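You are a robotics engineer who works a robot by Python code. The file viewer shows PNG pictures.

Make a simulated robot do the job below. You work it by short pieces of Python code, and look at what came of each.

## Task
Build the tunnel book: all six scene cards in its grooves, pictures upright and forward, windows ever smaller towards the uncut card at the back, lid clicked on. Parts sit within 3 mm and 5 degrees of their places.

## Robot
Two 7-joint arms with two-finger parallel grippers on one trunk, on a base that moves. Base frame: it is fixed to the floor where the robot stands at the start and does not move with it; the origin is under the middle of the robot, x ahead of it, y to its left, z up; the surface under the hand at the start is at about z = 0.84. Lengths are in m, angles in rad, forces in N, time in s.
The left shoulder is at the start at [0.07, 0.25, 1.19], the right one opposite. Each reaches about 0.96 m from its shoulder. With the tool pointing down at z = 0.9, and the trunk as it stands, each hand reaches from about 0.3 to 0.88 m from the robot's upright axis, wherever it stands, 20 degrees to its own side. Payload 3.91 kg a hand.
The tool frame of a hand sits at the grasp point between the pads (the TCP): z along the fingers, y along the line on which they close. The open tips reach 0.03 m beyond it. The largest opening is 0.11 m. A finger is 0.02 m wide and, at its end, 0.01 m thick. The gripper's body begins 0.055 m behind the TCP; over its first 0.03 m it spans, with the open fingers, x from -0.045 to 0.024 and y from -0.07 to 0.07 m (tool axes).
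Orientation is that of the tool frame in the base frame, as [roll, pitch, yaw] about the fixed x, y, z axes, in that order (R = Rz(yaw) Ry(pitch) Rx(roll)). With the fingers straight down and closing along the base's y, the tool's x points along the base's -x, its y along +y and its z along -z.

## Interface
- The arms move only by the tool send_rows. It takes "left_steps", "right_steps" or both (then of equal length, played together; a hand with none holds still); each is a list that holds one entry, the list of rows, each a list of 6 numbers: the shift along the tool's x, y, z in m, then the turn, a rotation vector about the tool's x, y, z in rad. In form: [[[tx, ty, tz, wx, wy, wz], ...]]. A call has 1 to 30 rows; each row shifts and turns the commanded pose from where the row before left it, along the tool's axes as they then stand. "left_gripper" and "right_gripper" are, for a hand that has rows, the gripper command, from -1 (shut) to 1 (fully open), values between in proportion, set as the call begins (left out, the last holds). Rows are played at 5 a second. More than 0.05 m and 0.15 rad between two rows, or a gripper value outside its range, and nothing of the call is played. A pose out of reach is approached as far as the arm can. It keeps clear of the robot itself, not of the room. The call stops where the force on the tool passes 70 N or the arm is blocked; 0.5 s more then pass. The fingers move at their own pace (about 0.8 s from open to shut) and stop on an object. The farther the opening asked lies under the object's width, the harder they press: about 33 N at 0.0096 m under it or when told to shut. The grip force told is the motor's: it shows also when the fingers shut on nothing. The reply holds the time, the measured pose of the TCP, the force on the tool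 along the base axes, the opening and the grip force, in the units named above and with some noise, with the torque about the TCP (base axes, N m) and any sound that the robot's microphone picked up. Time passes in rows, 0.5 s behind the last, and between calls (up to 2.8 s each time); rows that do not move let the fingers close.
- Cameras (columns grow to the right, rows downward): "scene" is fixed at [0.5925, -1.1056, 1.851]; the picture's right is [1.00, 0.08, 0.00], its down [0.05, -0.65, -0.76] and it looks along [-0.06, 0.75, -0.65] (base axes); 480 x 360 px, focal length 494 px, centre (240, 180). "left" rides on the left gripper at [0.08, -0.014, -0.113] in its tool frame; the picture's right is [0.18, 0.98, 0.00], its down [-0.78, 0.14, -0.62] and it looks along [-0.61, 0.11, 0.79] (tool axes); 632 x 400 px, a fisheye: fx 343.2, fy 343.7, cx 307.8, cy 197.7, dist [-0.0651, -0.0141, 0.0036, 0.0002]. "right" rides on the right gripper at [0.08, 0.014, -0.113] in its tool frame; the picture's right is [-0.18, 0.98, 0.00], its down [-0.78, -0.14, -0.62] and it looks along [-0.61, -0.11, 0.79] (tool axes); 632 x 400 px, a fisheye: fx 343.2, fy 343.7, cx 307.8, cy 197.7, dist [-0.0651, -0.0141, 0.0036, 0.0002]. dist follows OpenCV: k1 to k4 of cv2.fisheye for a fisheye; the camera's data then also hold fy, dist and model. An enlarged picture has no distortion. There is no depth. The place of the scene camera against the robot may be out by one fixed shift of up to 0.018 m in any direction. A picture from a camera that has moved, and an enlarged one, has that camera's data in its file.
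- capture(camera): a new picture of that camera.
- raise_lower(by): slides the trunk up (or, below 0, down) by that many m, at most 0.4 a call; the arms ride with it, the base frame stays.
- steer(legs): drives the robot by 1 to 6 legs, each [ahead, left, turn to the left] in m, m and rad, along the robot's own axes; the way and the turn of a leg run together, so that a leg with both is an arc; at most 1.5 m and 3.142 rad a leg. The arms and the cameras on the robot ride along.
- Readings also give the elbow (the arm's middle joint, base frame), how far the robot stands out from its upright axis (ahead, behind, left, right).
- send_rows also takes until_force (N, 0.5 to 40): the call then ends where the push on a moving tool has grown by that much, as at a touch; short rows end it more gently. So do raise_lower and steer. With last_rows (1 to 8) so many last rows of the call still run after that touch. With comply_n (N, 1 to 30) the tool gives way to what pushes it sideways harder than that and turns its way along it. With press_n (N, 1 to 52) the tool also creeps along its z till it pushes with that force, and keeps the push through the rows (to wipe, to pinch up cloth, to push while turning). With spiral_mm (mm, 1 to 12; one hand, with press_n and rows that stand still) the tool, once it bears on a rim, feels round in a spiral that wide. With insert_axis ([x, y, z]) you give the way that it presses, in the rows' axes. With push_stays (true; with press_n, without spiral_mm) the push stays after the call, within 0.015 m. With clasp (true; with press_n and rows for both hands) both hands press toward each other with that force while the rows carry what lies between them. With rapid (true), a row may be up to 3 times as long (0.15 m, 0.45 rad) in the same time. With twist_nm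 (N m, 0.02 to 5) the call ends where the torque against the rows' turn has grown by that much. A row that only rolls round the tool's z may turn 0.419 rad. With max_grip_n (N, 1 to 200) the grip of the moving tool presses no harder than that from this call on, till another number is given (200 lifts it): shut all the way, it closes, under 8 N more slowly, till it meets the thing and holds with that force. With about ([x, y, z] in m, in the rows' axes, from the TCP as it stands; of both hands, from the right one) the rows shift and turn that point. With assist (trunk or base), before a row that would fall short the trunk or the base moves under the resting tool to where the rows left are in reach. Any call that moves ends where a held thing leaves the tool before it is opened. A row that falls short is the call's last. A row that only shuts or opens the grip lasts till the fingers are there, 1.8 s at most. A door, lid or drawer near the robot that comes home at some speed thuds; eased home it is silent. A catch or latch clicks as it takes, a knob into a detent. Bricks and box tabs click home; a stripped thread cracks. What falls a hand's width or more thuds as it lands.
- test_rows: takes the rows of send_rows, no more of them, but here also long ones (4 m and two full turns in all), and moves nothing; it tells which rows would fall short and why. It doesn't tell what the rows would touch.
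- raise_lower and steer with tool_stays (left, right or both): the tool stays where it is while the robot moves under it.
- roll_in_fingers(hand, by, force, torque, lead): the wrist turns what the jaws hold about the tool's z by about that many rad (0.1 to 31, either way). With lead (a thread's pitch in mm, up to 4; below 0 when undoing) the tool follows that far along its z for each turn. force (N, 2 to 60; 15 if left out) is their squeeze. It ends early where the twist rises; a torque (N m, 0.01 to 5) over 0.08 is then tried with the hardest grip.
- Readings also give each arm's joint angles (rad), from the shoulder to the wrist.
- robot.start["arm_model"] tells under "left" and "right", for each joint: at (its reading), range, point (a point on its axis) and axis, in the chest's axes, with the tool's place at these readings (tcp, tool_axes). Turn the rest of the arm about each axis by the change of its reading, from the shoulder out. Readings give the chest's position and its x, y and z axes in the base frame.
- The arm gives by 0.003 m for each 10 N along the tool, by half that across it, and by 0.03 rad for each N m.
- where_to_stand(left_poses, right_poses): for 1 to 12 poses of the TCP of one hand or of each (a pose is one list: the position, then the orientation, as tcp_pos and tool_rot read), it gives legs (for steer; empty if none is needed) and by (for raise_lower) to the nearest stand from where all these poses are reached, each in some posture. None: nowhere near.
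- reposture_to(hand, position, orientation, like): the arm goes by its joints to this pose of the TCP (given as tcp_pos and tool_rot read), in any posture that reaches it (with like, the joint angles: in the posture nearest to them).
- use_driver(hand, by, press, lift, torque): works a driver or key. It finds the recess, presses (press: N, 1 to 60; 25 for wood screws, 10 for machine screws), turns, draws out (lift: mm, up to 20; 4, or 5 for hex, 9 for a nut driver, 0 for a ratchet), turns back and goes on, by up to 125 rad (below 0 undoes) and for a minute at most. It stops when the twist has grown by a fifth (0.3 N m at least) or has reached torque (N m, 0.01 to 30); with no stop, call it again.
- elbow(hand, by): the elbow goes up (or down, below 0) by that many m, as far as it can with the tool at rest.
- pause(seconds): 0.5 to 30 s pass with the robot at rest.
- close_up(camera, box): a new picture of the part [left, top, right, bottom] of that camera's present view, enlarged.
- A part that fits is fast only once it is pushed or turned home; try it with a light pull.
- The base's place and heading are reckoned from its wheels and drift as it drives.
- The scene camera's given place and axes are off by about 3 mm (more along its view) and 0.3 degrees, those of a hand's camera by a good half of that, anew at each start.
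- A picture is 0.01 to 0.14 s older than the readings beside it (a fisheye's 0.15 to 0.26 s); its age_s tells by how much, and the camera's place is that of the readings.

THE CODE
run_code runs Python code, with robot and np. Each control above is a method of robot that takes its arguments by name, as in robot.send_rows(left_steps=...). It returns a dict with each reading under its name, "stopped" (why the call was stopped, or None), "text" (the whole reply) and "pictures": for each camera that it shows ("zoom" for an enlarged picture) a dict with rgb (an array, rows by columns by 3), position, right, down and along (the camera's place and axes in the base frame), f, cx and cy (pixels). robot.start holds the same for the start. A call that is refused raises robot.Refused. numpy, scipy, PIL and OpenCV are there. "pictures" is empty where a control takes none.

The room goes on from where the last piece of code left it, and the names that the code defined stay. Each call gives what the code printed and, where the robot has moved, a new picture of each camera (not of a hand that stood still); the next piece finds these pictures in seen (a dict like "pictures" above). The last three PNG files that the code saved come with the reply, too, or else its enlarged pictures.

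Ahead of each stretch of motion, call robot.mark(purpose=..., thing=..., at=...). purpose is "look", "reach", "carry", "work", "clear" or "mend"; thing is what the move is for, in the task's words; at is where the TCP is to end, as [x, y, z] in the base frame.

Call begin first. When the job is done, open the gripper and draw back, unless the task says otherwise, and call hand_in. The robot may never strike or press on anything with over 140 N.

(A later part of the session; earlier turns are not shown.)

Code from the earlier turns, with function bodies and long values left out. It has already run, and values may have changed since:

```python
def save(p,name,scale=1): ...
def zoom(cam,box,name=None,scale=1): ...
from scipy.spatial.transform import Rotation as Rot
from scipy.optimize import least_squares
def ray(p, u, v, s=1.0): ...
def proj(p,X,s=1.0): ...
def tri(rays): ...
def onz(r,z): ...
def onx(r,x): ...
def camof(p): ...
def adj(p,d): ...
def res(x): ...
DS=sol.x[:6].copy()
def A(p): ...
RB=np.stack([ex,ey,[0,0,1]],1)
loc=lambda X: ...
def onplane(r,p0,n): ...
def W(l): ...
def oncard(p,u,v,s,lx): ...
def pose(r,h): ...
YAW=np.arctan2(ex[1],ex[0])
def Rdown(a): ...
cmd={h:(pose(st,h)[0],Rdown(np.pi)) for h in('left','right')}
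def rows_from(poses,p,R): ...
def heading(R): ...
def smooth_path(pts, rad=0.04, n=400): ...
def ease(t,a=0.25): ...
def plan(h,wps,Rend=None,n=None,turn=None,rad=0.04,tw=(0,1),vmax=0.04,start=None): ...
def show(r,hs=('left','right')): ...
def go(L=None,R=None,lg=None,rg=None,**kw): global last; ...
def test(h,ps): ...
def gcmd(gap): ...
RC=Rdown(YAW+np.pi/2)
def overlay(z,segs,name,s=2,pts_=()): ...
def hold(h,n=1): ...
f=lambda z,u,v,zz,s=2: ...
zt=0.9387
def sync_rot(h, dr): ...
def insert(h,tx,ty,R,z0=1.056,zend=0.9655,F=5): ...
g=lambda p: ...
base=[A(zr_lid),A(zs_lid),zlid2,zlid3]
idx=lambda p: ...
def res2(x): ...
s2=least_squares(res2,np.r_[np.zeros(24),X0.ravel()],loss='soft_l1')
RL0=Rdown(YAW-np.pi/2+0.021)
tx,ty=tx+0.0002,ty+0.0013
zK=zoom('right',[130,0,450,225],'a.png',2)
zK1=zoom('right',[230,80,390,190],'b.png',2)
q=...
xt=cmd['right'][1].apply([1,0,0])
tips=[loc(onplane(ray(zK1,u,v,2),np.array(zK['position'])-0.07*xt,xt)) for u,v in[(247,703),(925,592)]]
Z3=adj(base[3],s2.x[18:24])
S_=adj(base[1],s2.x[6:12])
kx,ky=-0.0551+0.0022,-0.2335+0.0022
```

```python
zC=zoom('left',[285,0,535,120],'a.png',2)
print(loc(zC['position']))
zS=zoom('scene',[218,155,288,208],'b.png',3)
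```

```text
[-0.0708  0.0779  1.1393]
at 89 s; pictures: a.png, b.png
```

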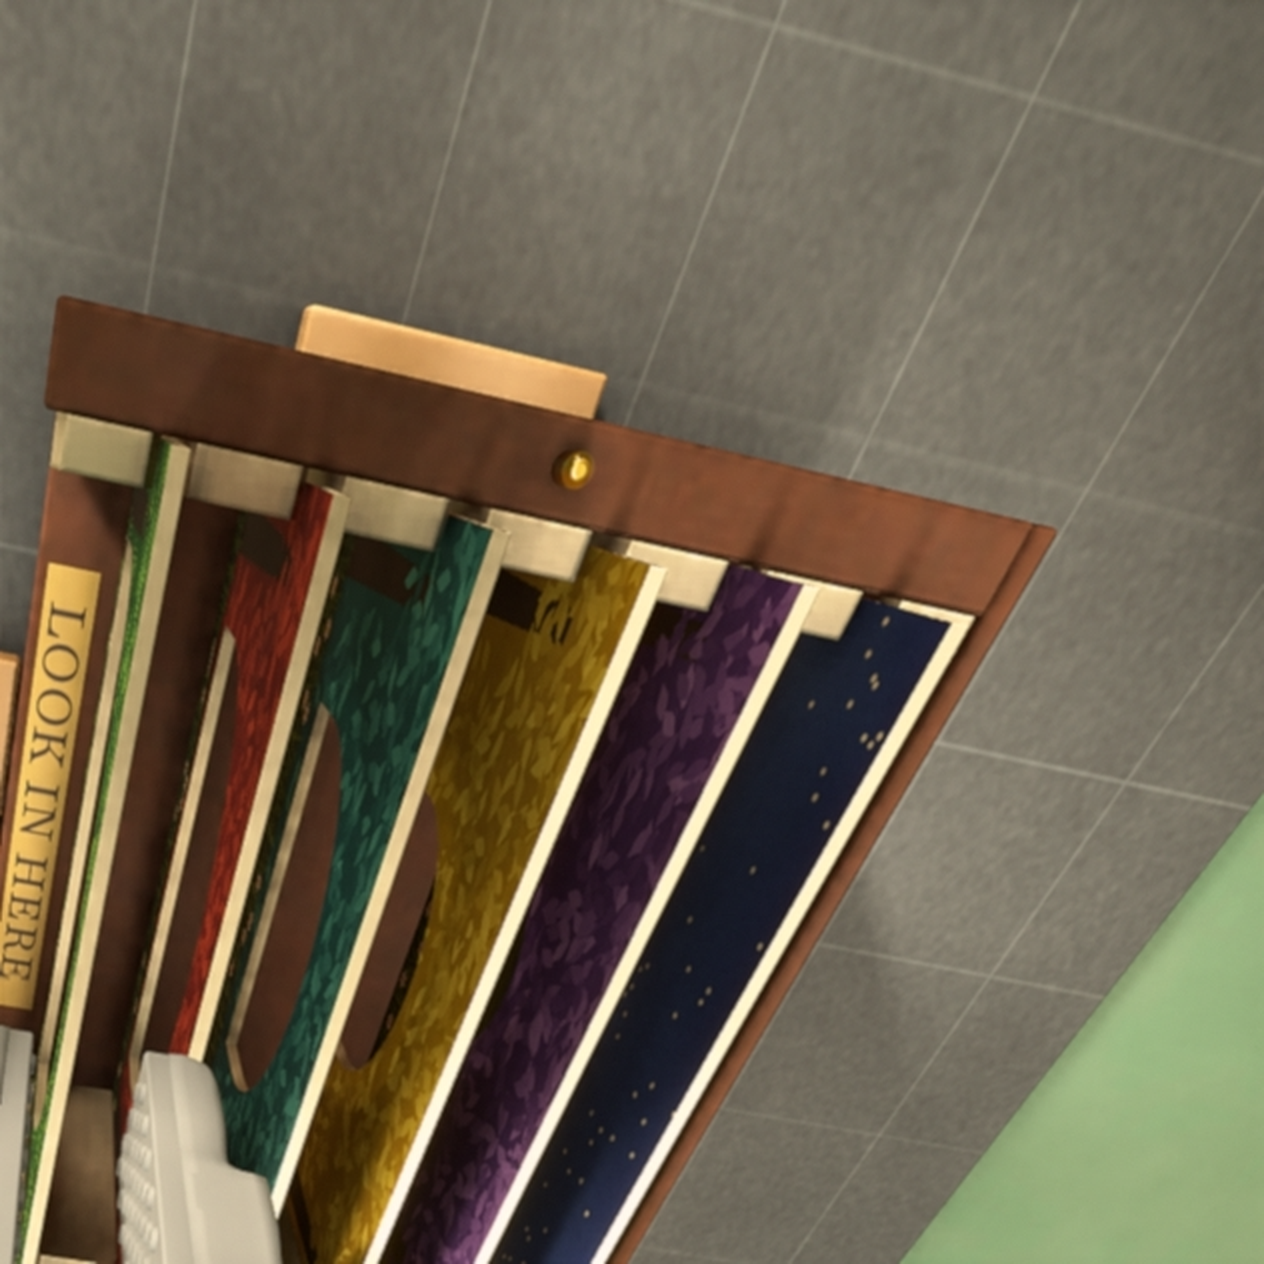

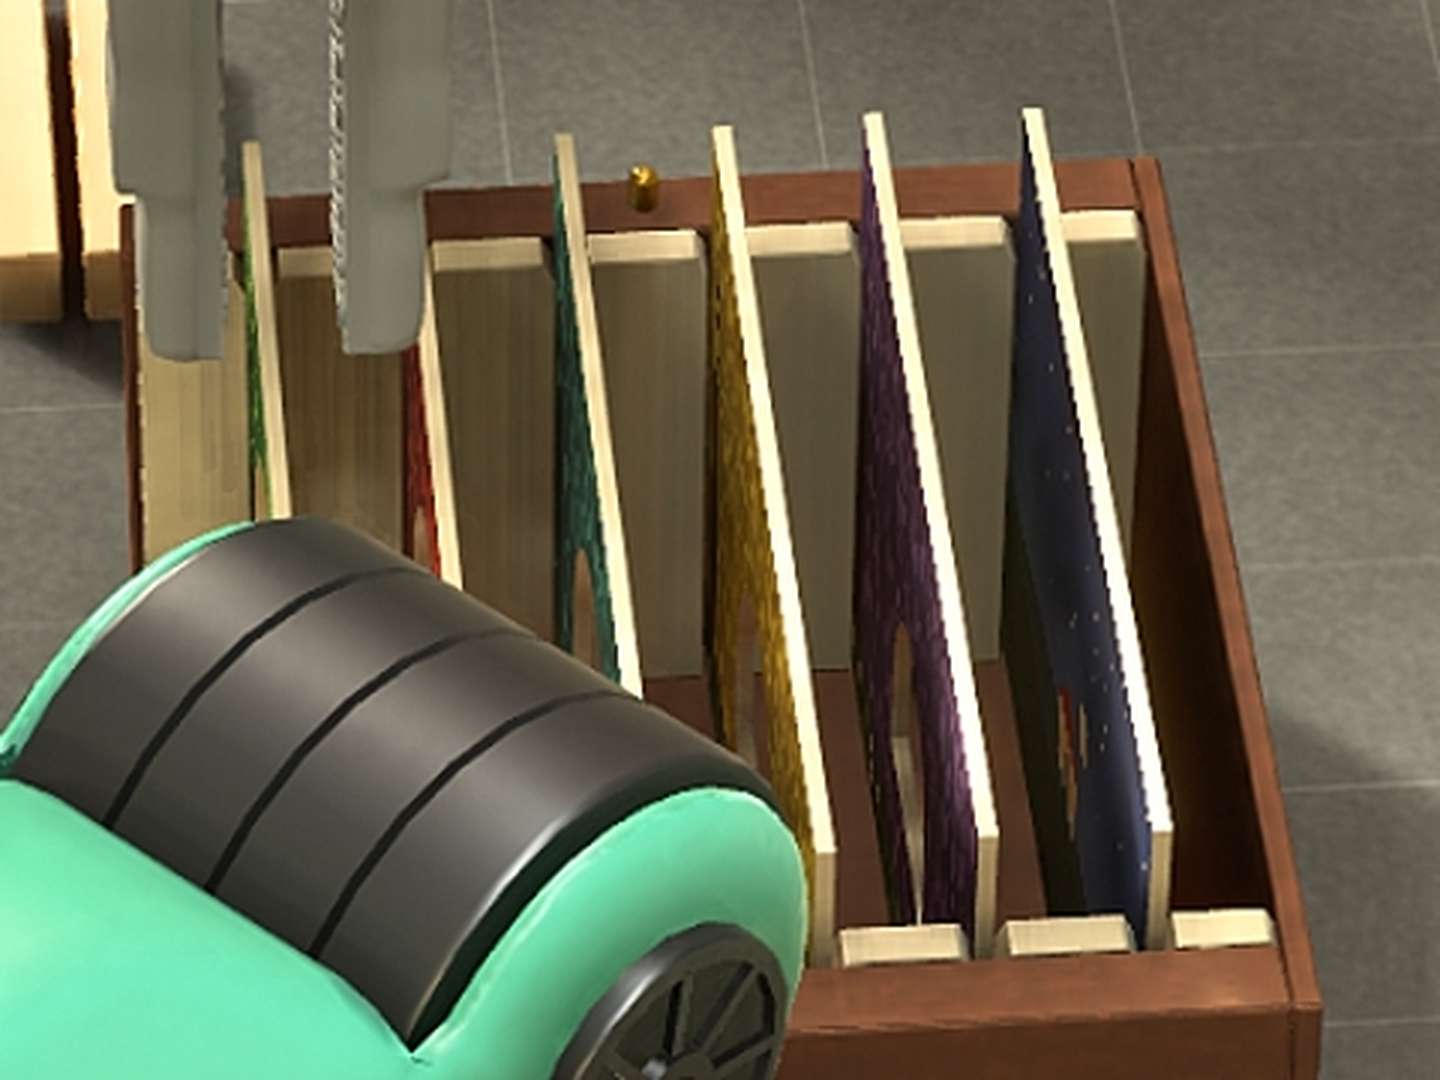

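```python
RL1=Rdown(YAW+0.001)
lx,ly=0.002,0.001
robot.mark(purpose='carry',thing='lid onto the box',at=list(W([lx,ly,0.997])))
Lp=plan('left',[W([-0.05,0.06,1.09]),W([-0.03,0.24,1.13])],rad=0.06,n=11)
Rp=plan('right',[W([kx,ky,1.055]),W([lx,ly,1.055]),W([lx,ly,1.025])],RL1,rad=[0.06,0.025],n=21,tw=(0.15,0.85))
print(np.array([list(loc(p))+[heading(R)-YAW] for p,R in Rp])[::2])
r=go(L=Lp,R=Rp+[Rp[-1]],lg=1)
zK3=zoom('right',[100,0,490,225],'a.png',2)
zL=zoom('left',[230,90,470,235],'b.png',2)
zS=zoom('scene',[215,145,295,215],'c.png',3)
print(loc(zK3['position']),loc(zL['position']))
```

```text
[[-0.0529 -0.2313  0.9113 -1.5498]
 [-0.0529 -0.2313  0.9298 -1.5498]
 [-0.0529 -0.2313  0.9668 -1.473 ]
 [-0.0524 -0.2293  1.0151 -1.2359]
 [-0.0455 -0.2002  1.0506 -0.9722]
 [-0.0345 -0.1533  1.055  -0.7085]
 [-0.0233 -0.1061  1.055  -0.4447]
 [-0.0121 -0.0588  1.055  -0.1812]
 [-0.0018 -0.0151  1.0541 -0.0152]
 [ 0.002   0.0008  1.0342  0.001 ]
 [ 0.002   0.001   1.025   0.001 ]]
t 93.8 stopped None
left loc [-0.0323  0.2386  1.1312] err(mm,box) [-2.2548 -1.4213  1.2   ] rot err(mrad,box) [0.994  3.5943 3.3299] 
   F [0.1, 0.0, -0.5] T [0.01, 0.01, -0.03] gap 0.1097 grip 0.0 q [1.719, 0.714, -1.361, 2.039, 1.815, -1.789, -0.063]
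right loc [-0.      0.0009  1.0242] err(mm,box) [-2.0083 -0.1036 -0.8   ] rot err(mrad,box) [ 0.5908 -2.0006 -3.875 ] 
   F [-0.1, 0.7, -1.7] T [0.02, -0.03, -0.01] gap 0.0229 grip 33.4 q [1.614, 0.531, -1.543, 1.843, -1.527, 1.606, 1.176]
   left joints allow a turn about the tool's z of: [2.967, -3.142]
   right joints allow a turn about the tool's z of: [1.745, -4.014]
   robot x, y, heading: [-0.003, 0.0012, -0.001]
   chest position: [0.005, 0.0004, 1.1867]
[ 0.0777 -0.0126  1.1367] [-0.0456  0.319   1.2441]
at 94 s; pictures: scene, right, left, a.png, b.png, c.png
```

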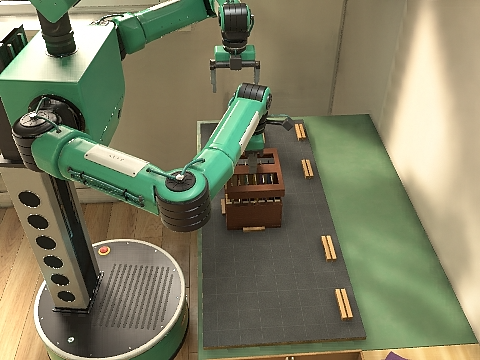

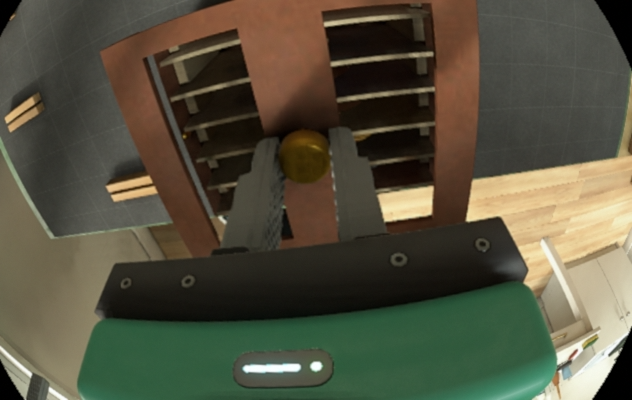

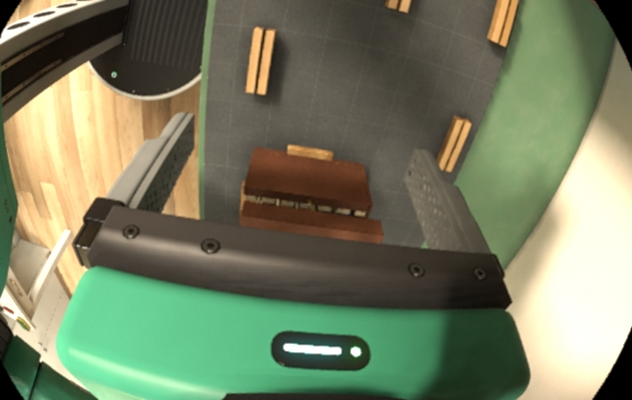

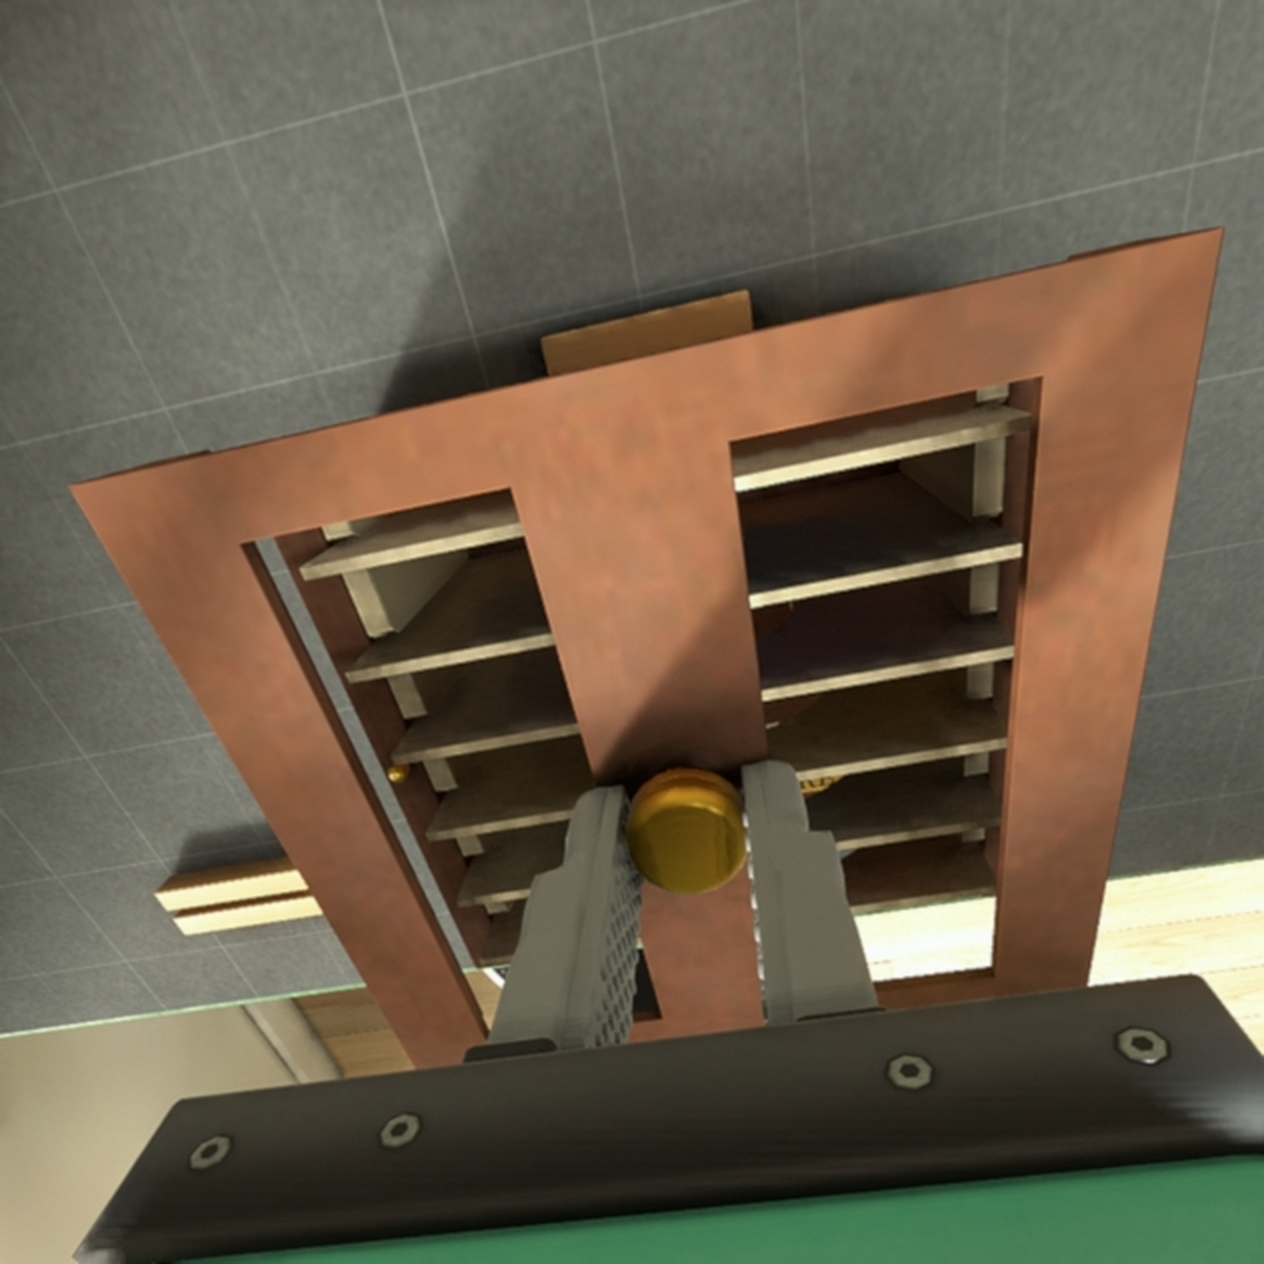

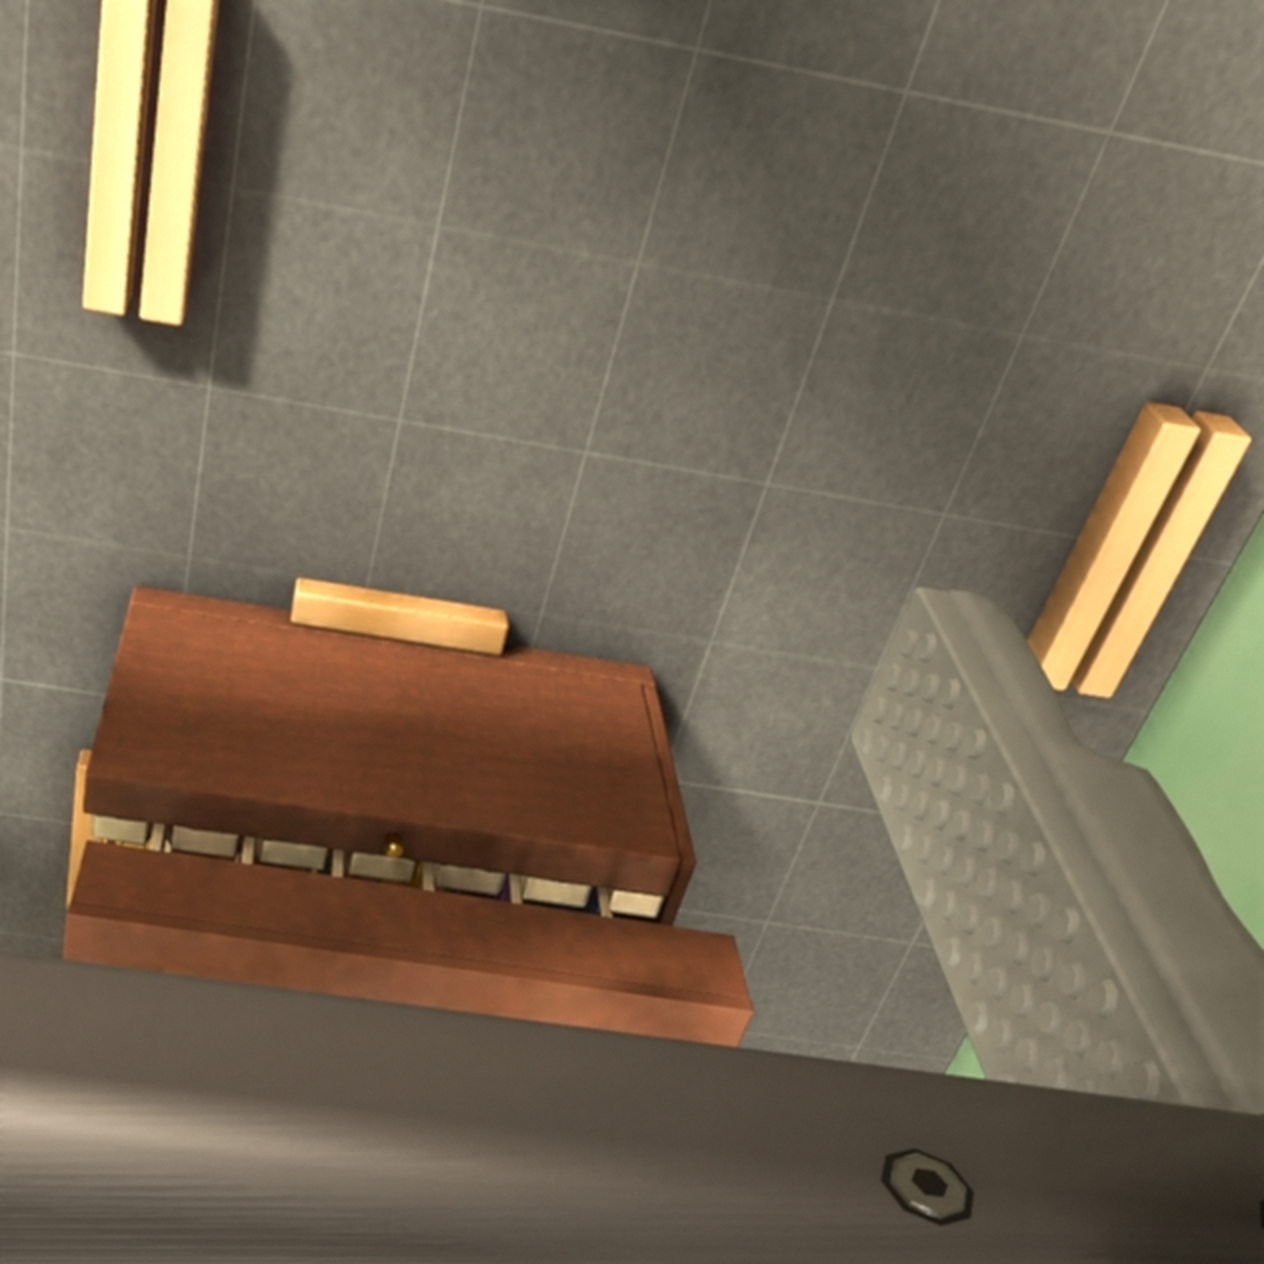

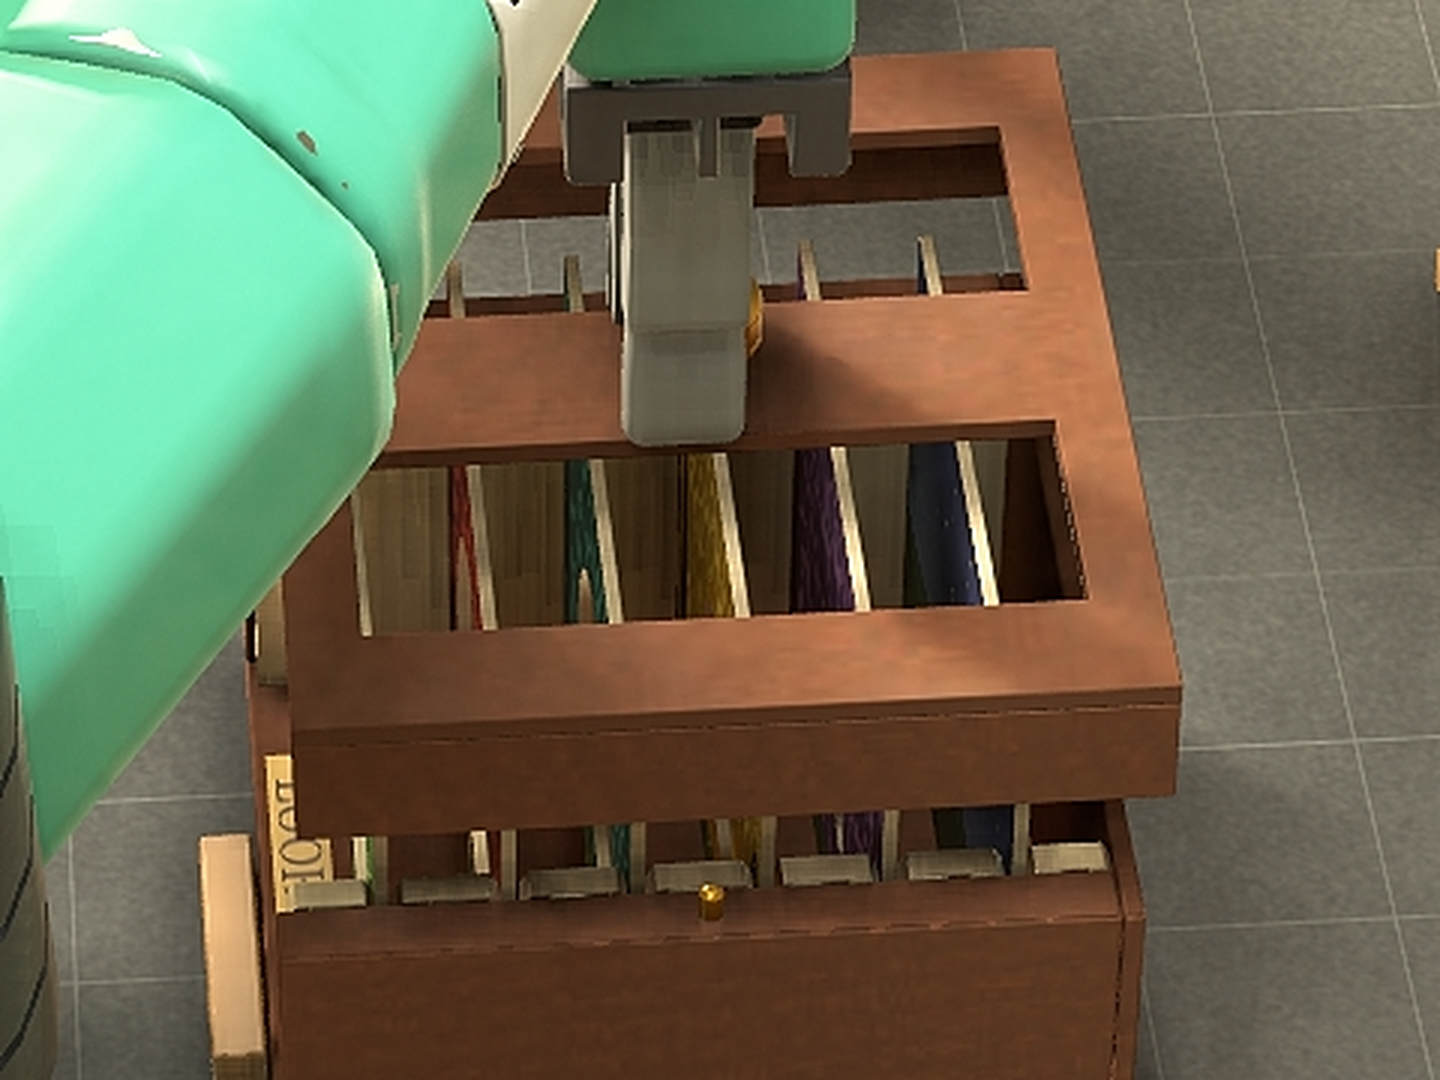

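```python
zLa=zoom('left',[236,145,390,245],'a.png',2)
zSa=zoom('scene',[218,180,290,234],'b.png',3)
zRa=zoom('right',[135,35,260,165],'c.png',2)
```

```text
at 94 s; pictures: a.png, b.png, c.png
```

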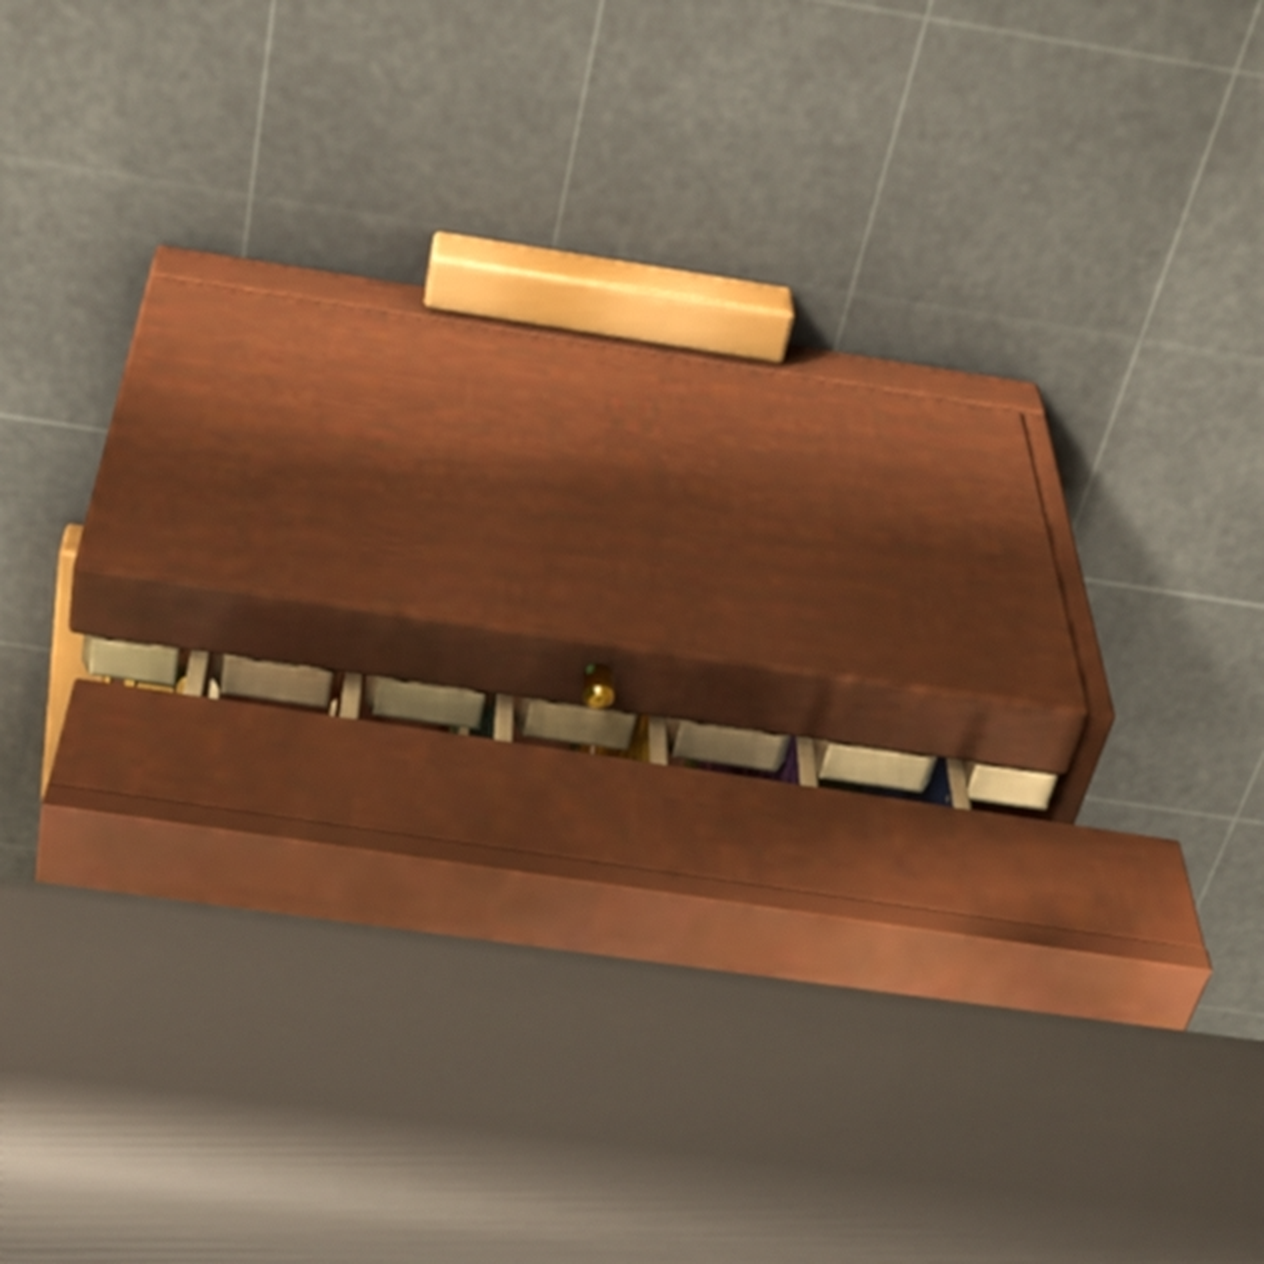

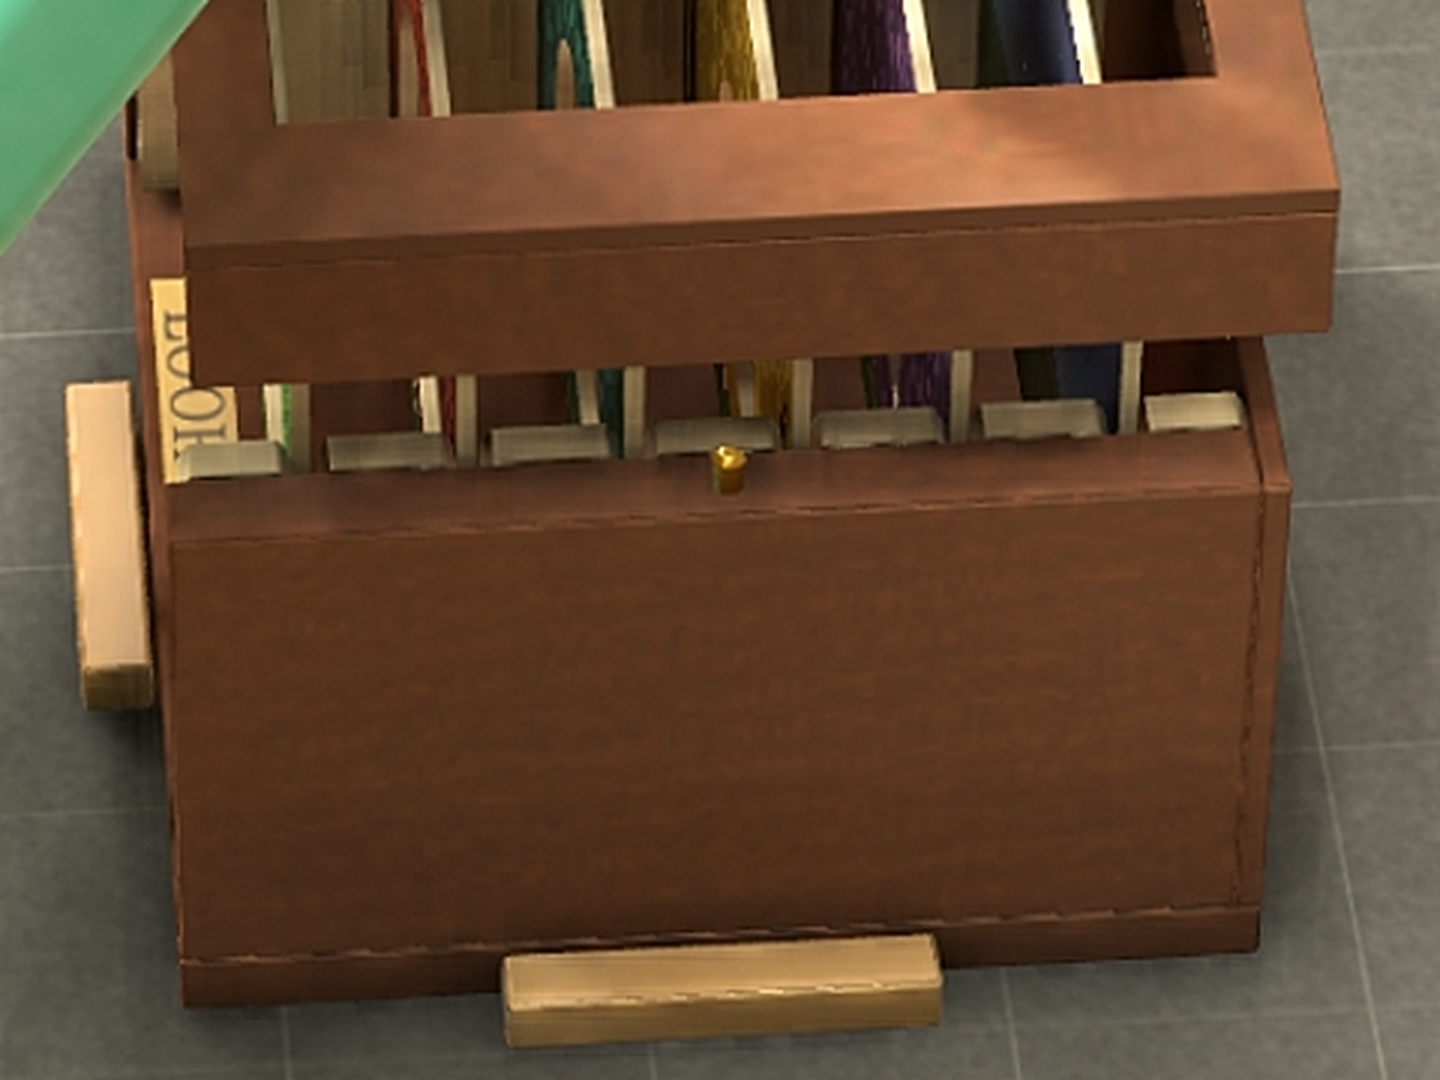

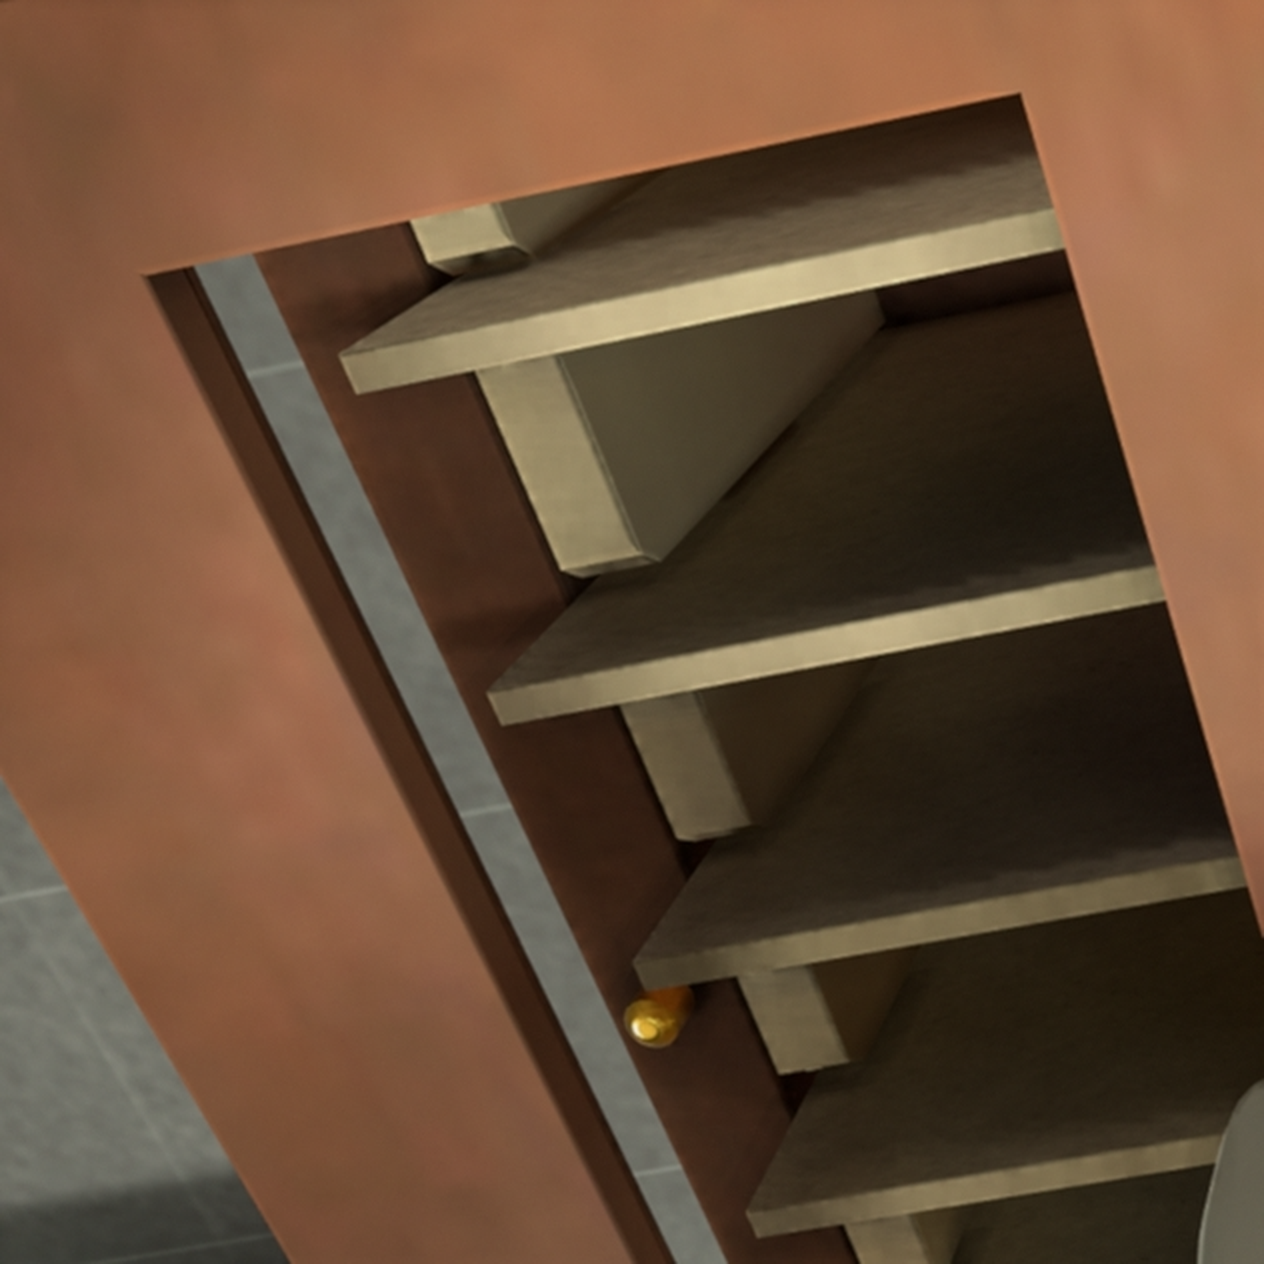

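```python
zRb=zoom('right',[340,0,450,140],'a.png',2)
```

```text
at 94 s; pictures: a.png
```

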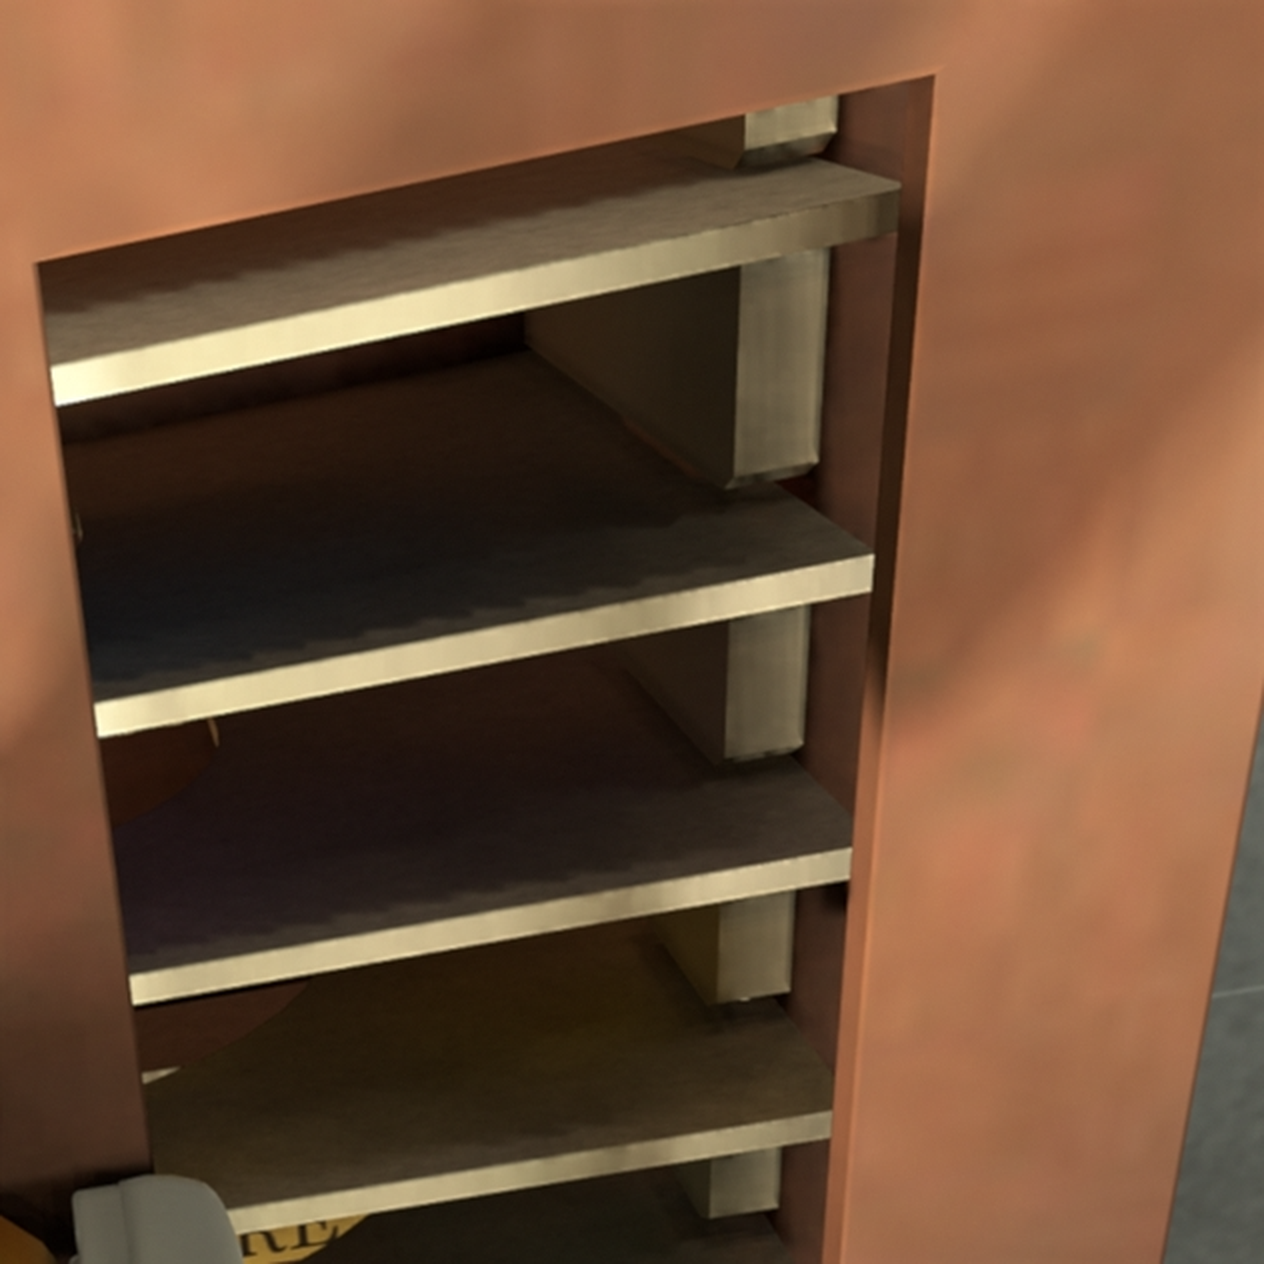

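```python
G=[-0.0003+0.022*(i-2.5)+0.0032 for i in range(6)]
xf,xb=-0.0748,0.075; zb0=0.8505
boxobs=[('R',zRa,2,[((428,262),(G[5],0.0767,zt)),((511,246),(G[5],0.0704,zt)),((561,571),(G[4],0.0767,zt)),((643,556),(G[4],0.0704,zt)),((679,839),(G[3],0.0767,zt)),((780,1074),(G[2],0.0767,zt)),((849,1062),(G[2],0.0704,zt))]),
('R',zRb,2,[((835,131),(G[5],-0.0767,zt)),((745,150),(G[5],-0.0704,zt)),((818,461),(G[4],-0.0767,zt)),((734,478),(G[4],-0.0704,zt)),((803,748),(G[3],-0.0767,zt)),((724,762),(G[3],-0.0704,zt)),((790,993),(G[2],-0.0767,zt)),((717,1003),(G[2],-0.0704,zt)),((778,1208),(G[1],-0.0767,zt)),((709,1217),(G[1],-0.0704,zt))]),
('L',zLa,2,[((160,245),(xf,0.089,zb0)),((1036,383),(xb,0.089,zb0)),((1114,716),(xb,0.089,zt)),((74,572),(xf,0.089,zt)),((68,630),(xf,0.0767,zt))]),
('S',zSa,3,[((171,541),(xf,-0.089,zt)),((1291,487),(xb,-0.089,zt)),((185,1008),(xf,-0.089,zb0)),((1257,949),(xb,-0.089,zb0))])]
h=0.0247
lidobs=[('R',zRa,2,[((143,275),(0.062,0.066,0)),((1021,93),(0.062,0.018,0))]),('R',zRb,2,[((35,262),(0.062,-0.018,0)),((936,73),(0.062,-0.066,0))]),
('R',zK3,2,[((73,486),(0.075,0.089,0)),((1223,228),(0.075,-0.089,0)),((662,1018),(-0.062,0.018,0)),((994,975),(-0.062,-0.066,0))]),
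('L',zLa,2,[((77,679),(-0.075,0.089,-h)),((1178,841),(0.075,0.089,-h)),((1212,969),(0.075,0.089,0)),((43,803),(-0.075,0.089,0))]),
('S',zSa,3,[((186,247),(-0.075,-0.089,0)),((1339,190),(0.075,-0.089,0)),((190,387),(-0.075,-0.089,-h)),((1331,330),(0.075,-0.089,-h)),((275,125),(-0.062,-0.066,0)),((1217,75),(0.062,-0.066,0))]),('S',zS,3,[((1055,48),(0.075,0.089,0))])]
def fitlid(boxobs,lidobs,z0):
    def rs(x):
        Dd={'R':x[:6],'L':x[6:12],'S':x[12:18]+DS}; t=x[18:21]; Q=Rot.from_rotvec(x[21:24]); r=[]
        for c,p,s,l in boxobs:
            for uv,X in l: r+=list((proj(adj(p,Dd[c]),W(X),s)[0]-uv)/2)
        for c,p,s,l in lidobs:
            for uv,X in l: r+=list((proj(adj(p,Dd[c]),W(t+Q.apply(X)),s)[0]-uv)/2)
        r+=list(x[:3]/0.003)+list(x[3:6]/0.004)+list(x[6:9]/0.003)+list(x[9:12]/0.004)+list(x[12:15]/0.002)+list(x[15:18]/0.002)
        return np.array(r)
    x0=np.zeros(24); x0[20]=z0
    s=least_squares(rs,x0,loss='soft_l1'); cov=np.linalg.inv(s.jac.T@s.jac)
    print('max res',np.abs(s.fun).max(),'\ncams',s.x[:18].reshape(3,6),'\nlid',s.x[18:21]*1000,s.x[21:]*1000,'sd',np.sqrt(np.diag(cov))[18:]*1000); return s
s3=fitlid(boxobs,lidobs,0.99)
Ra=adj(zRa,s3.x[:6]); Rb=adj(zRb,s3.x[:6])
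print('card ends',[f(Ra,u,v,0.9587)[1].round(4) for u,v in[(339,354),(486,692),(633,962),(746,1213)]],[f(Rb,u,v,0.9587)[1].round(4) for u,v in[(900,186),(873,553)]],'pin',f(Ra,644,1029,0.946))
```

```text
max res 5.5312585725399686 
cams [[ 0.0044 -0.0015 -0.0006  0.0034 -0.0035 -0.0004]
 [ 0.0019  0.0025  0.0015  0.     -0.0001 -0.0049]
 [ 0.0004 -0.0006  0.0006  0.0001  0.0027 -0.002 ]] 
lid [  4.2041   1.2182 991.0164] [ 0.7895 -6.5076 -3.5246] sd [0.1402 0.1739 0.2287 2.5258 2.3931 1.0216]
card ends [np.float64(0.0758), np.float64(0.0764), np.float64(0.0747), np.float64(0.0748)] [np.float64(-0.0749), np.float64(-0.0748)] pin [0.0012 0.0827 0.946 ]
at 94 s; pictures: none, as the robot has not moved
```

```python
i=0
for tag,ob in(('box',boxobs),('lid',lidobs)):
    for c,p,s,l in ob:
        for uv,X in l:
            rr=s3.fun[i:i+2]*2; i+=2
            if np.abs(rr).max()>2.5: print(tag,c,uv,X,rr)
for drop in('L','S','R'):
    print('without',drop); fitlid([b for b in boxobs if b[0]!=drop],[b for b in lidobs if b[0]!=drop],0.99)
```

```text
box R (643, 556) (0.0359, 0.0704, 0.9387) [-5.1459 -0.553 ]
box R (679, 839) (0.0139, 0.0767, 0.9387) [-2.7456 -0.8375]
box R (849, 1062) (-0.0081, 0.0704, 0.9387) [-3.069   0.2152]
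box R (803, 748) (0.0139, -0.0767, 0.9387) [-0.4743 -3.2195]
box R (724, 762) (0.0139, -0.0704, 0.9387) [ 2.7798 -3.4689]
box R (709, 1217) (-0.030100000000000002, -0.0704, 0.9387) [2.914  1.1781]
box L (160, 245) (-0.0748, 0.089, 0.8505) [-5.0916  0.1435]
box L (1114, 716) (0.075, 0.089, 0.9387) [-0.1659 -3.7025]
box L (74, 572) (-0.0748, 0.089, 0.9387) [ -0.514  -11.0625]
box S (171, 541) (-0.0748, -0.089, 0.9387) [-3.9627  4.5963]
box S (185, 1008) (-0.0748, -0.089, 0.8505) [-3.3141 -2.2931]
lid R (143, 275) (0.062, 0.066, 0) [7.1678 0.2664]
lid R (936, 73) (0.062, -0.066, 0) [-5.8797  1.8156]
lid R (73, 486) (0.075, 0.089, 0) [-3.3858 -0.7216]
lid L (43, 803) (-0.075, 0.089, 0) [2.7061 0.3236]
without L
max res 2.7241210118305617 
cams [[ 0.0047 -0.002  -0.0007  0.0052 -0.0022 -0.0011]
 [-0.     -0.      0.     -0.     -0.     -0.    ]
 [ 0.0002 -0.0014  0.0004  0.0006  0.0028 -0.0023]] 
lid [  4.3176   1.0766 991.3095] [ 4.3056 -7.0986 -4.9842] sd [0.156  0.1932 0.2805 3.2322 3.1185 1.225 ]
without S
max res 5.312073659749274 
cams [[ 0.0047 -0.0008 -0.0006  0.0004 -0.0025  0.0005]
 [ 0.0019  0.0028  0.0011 -0.0011  0.0002 -0.0042]
 [ 0.     -0.      0.     -0.      0.      0.    ]] 
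lid [  4.3648   1.4171 991.3271] [-4.1287 -6.6328 -2.178 ] sd [0.1561 0.1993 0.3028 4.083  3.4352 1.2043]
without R
max res 4.615919342022494 
cams [[ 0.      0.      0.      0.      0.      0.    ]
 [ 0.0004  0.0026  0.0004 -0.0014 -0.0026 -0.0023]
 [-0.0002 -0.0007  0.0001  0.0003  0.0016 -0.0013]] 
lid [  3.8178   1.4663 990.5289] [ 2.3414 -6.146  -2.8199] sd [0.2216 0.3395 0.2911 3.261  2.6666 1.4809]
at 94 s; pictures: none, as the robot has not moved
```

```python
RL2=Rot.from_rotvec(RB@np.array([0,0.006,0.0035]))*RL1
lx,ly=lx-0.0037,ly-0.0011
ps=plan('right',[W([lx,ly,1.0215])],RL2,n=3)
r=go(R=ps)
zK3=zoom('right',[100,0,490,225])
zLa=zoom('left',[236,145,390,245])
zSa=zoom('scene',[218,180,290,234],'b.png',3)
zRa=zoom('right',[135,35,260,165],'c.png',2)
zRb=zoom('right',[340,0,450,140],'a.png',2)
```

```text
t 94.9 stopped None
right loc [-0.0045 -0.0001  1.0216] err(mm,box) [-2.7904  0.016   0.1   ] rot err(mrad,box) [ 0.5729  4.0005 -7.3802] 
   F [0.4, 0.5, -1.2] T [0.0, 0.05, 0.04] gap 0.0229 grip 32.6 q [1.609, 0.534, -1.545, 1.85, -1.522, 1.606, 1.178]
   right joints allow a turn about the tool's z of: [1.745, -4.014]
   robot x, y, heading: [-0.003, 0.0012, -0.001]
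   chest position: [0.0049, 0.0005, 1.1867]
at 95 s; pictures: scene, right, b.png, c.png, a.png
```

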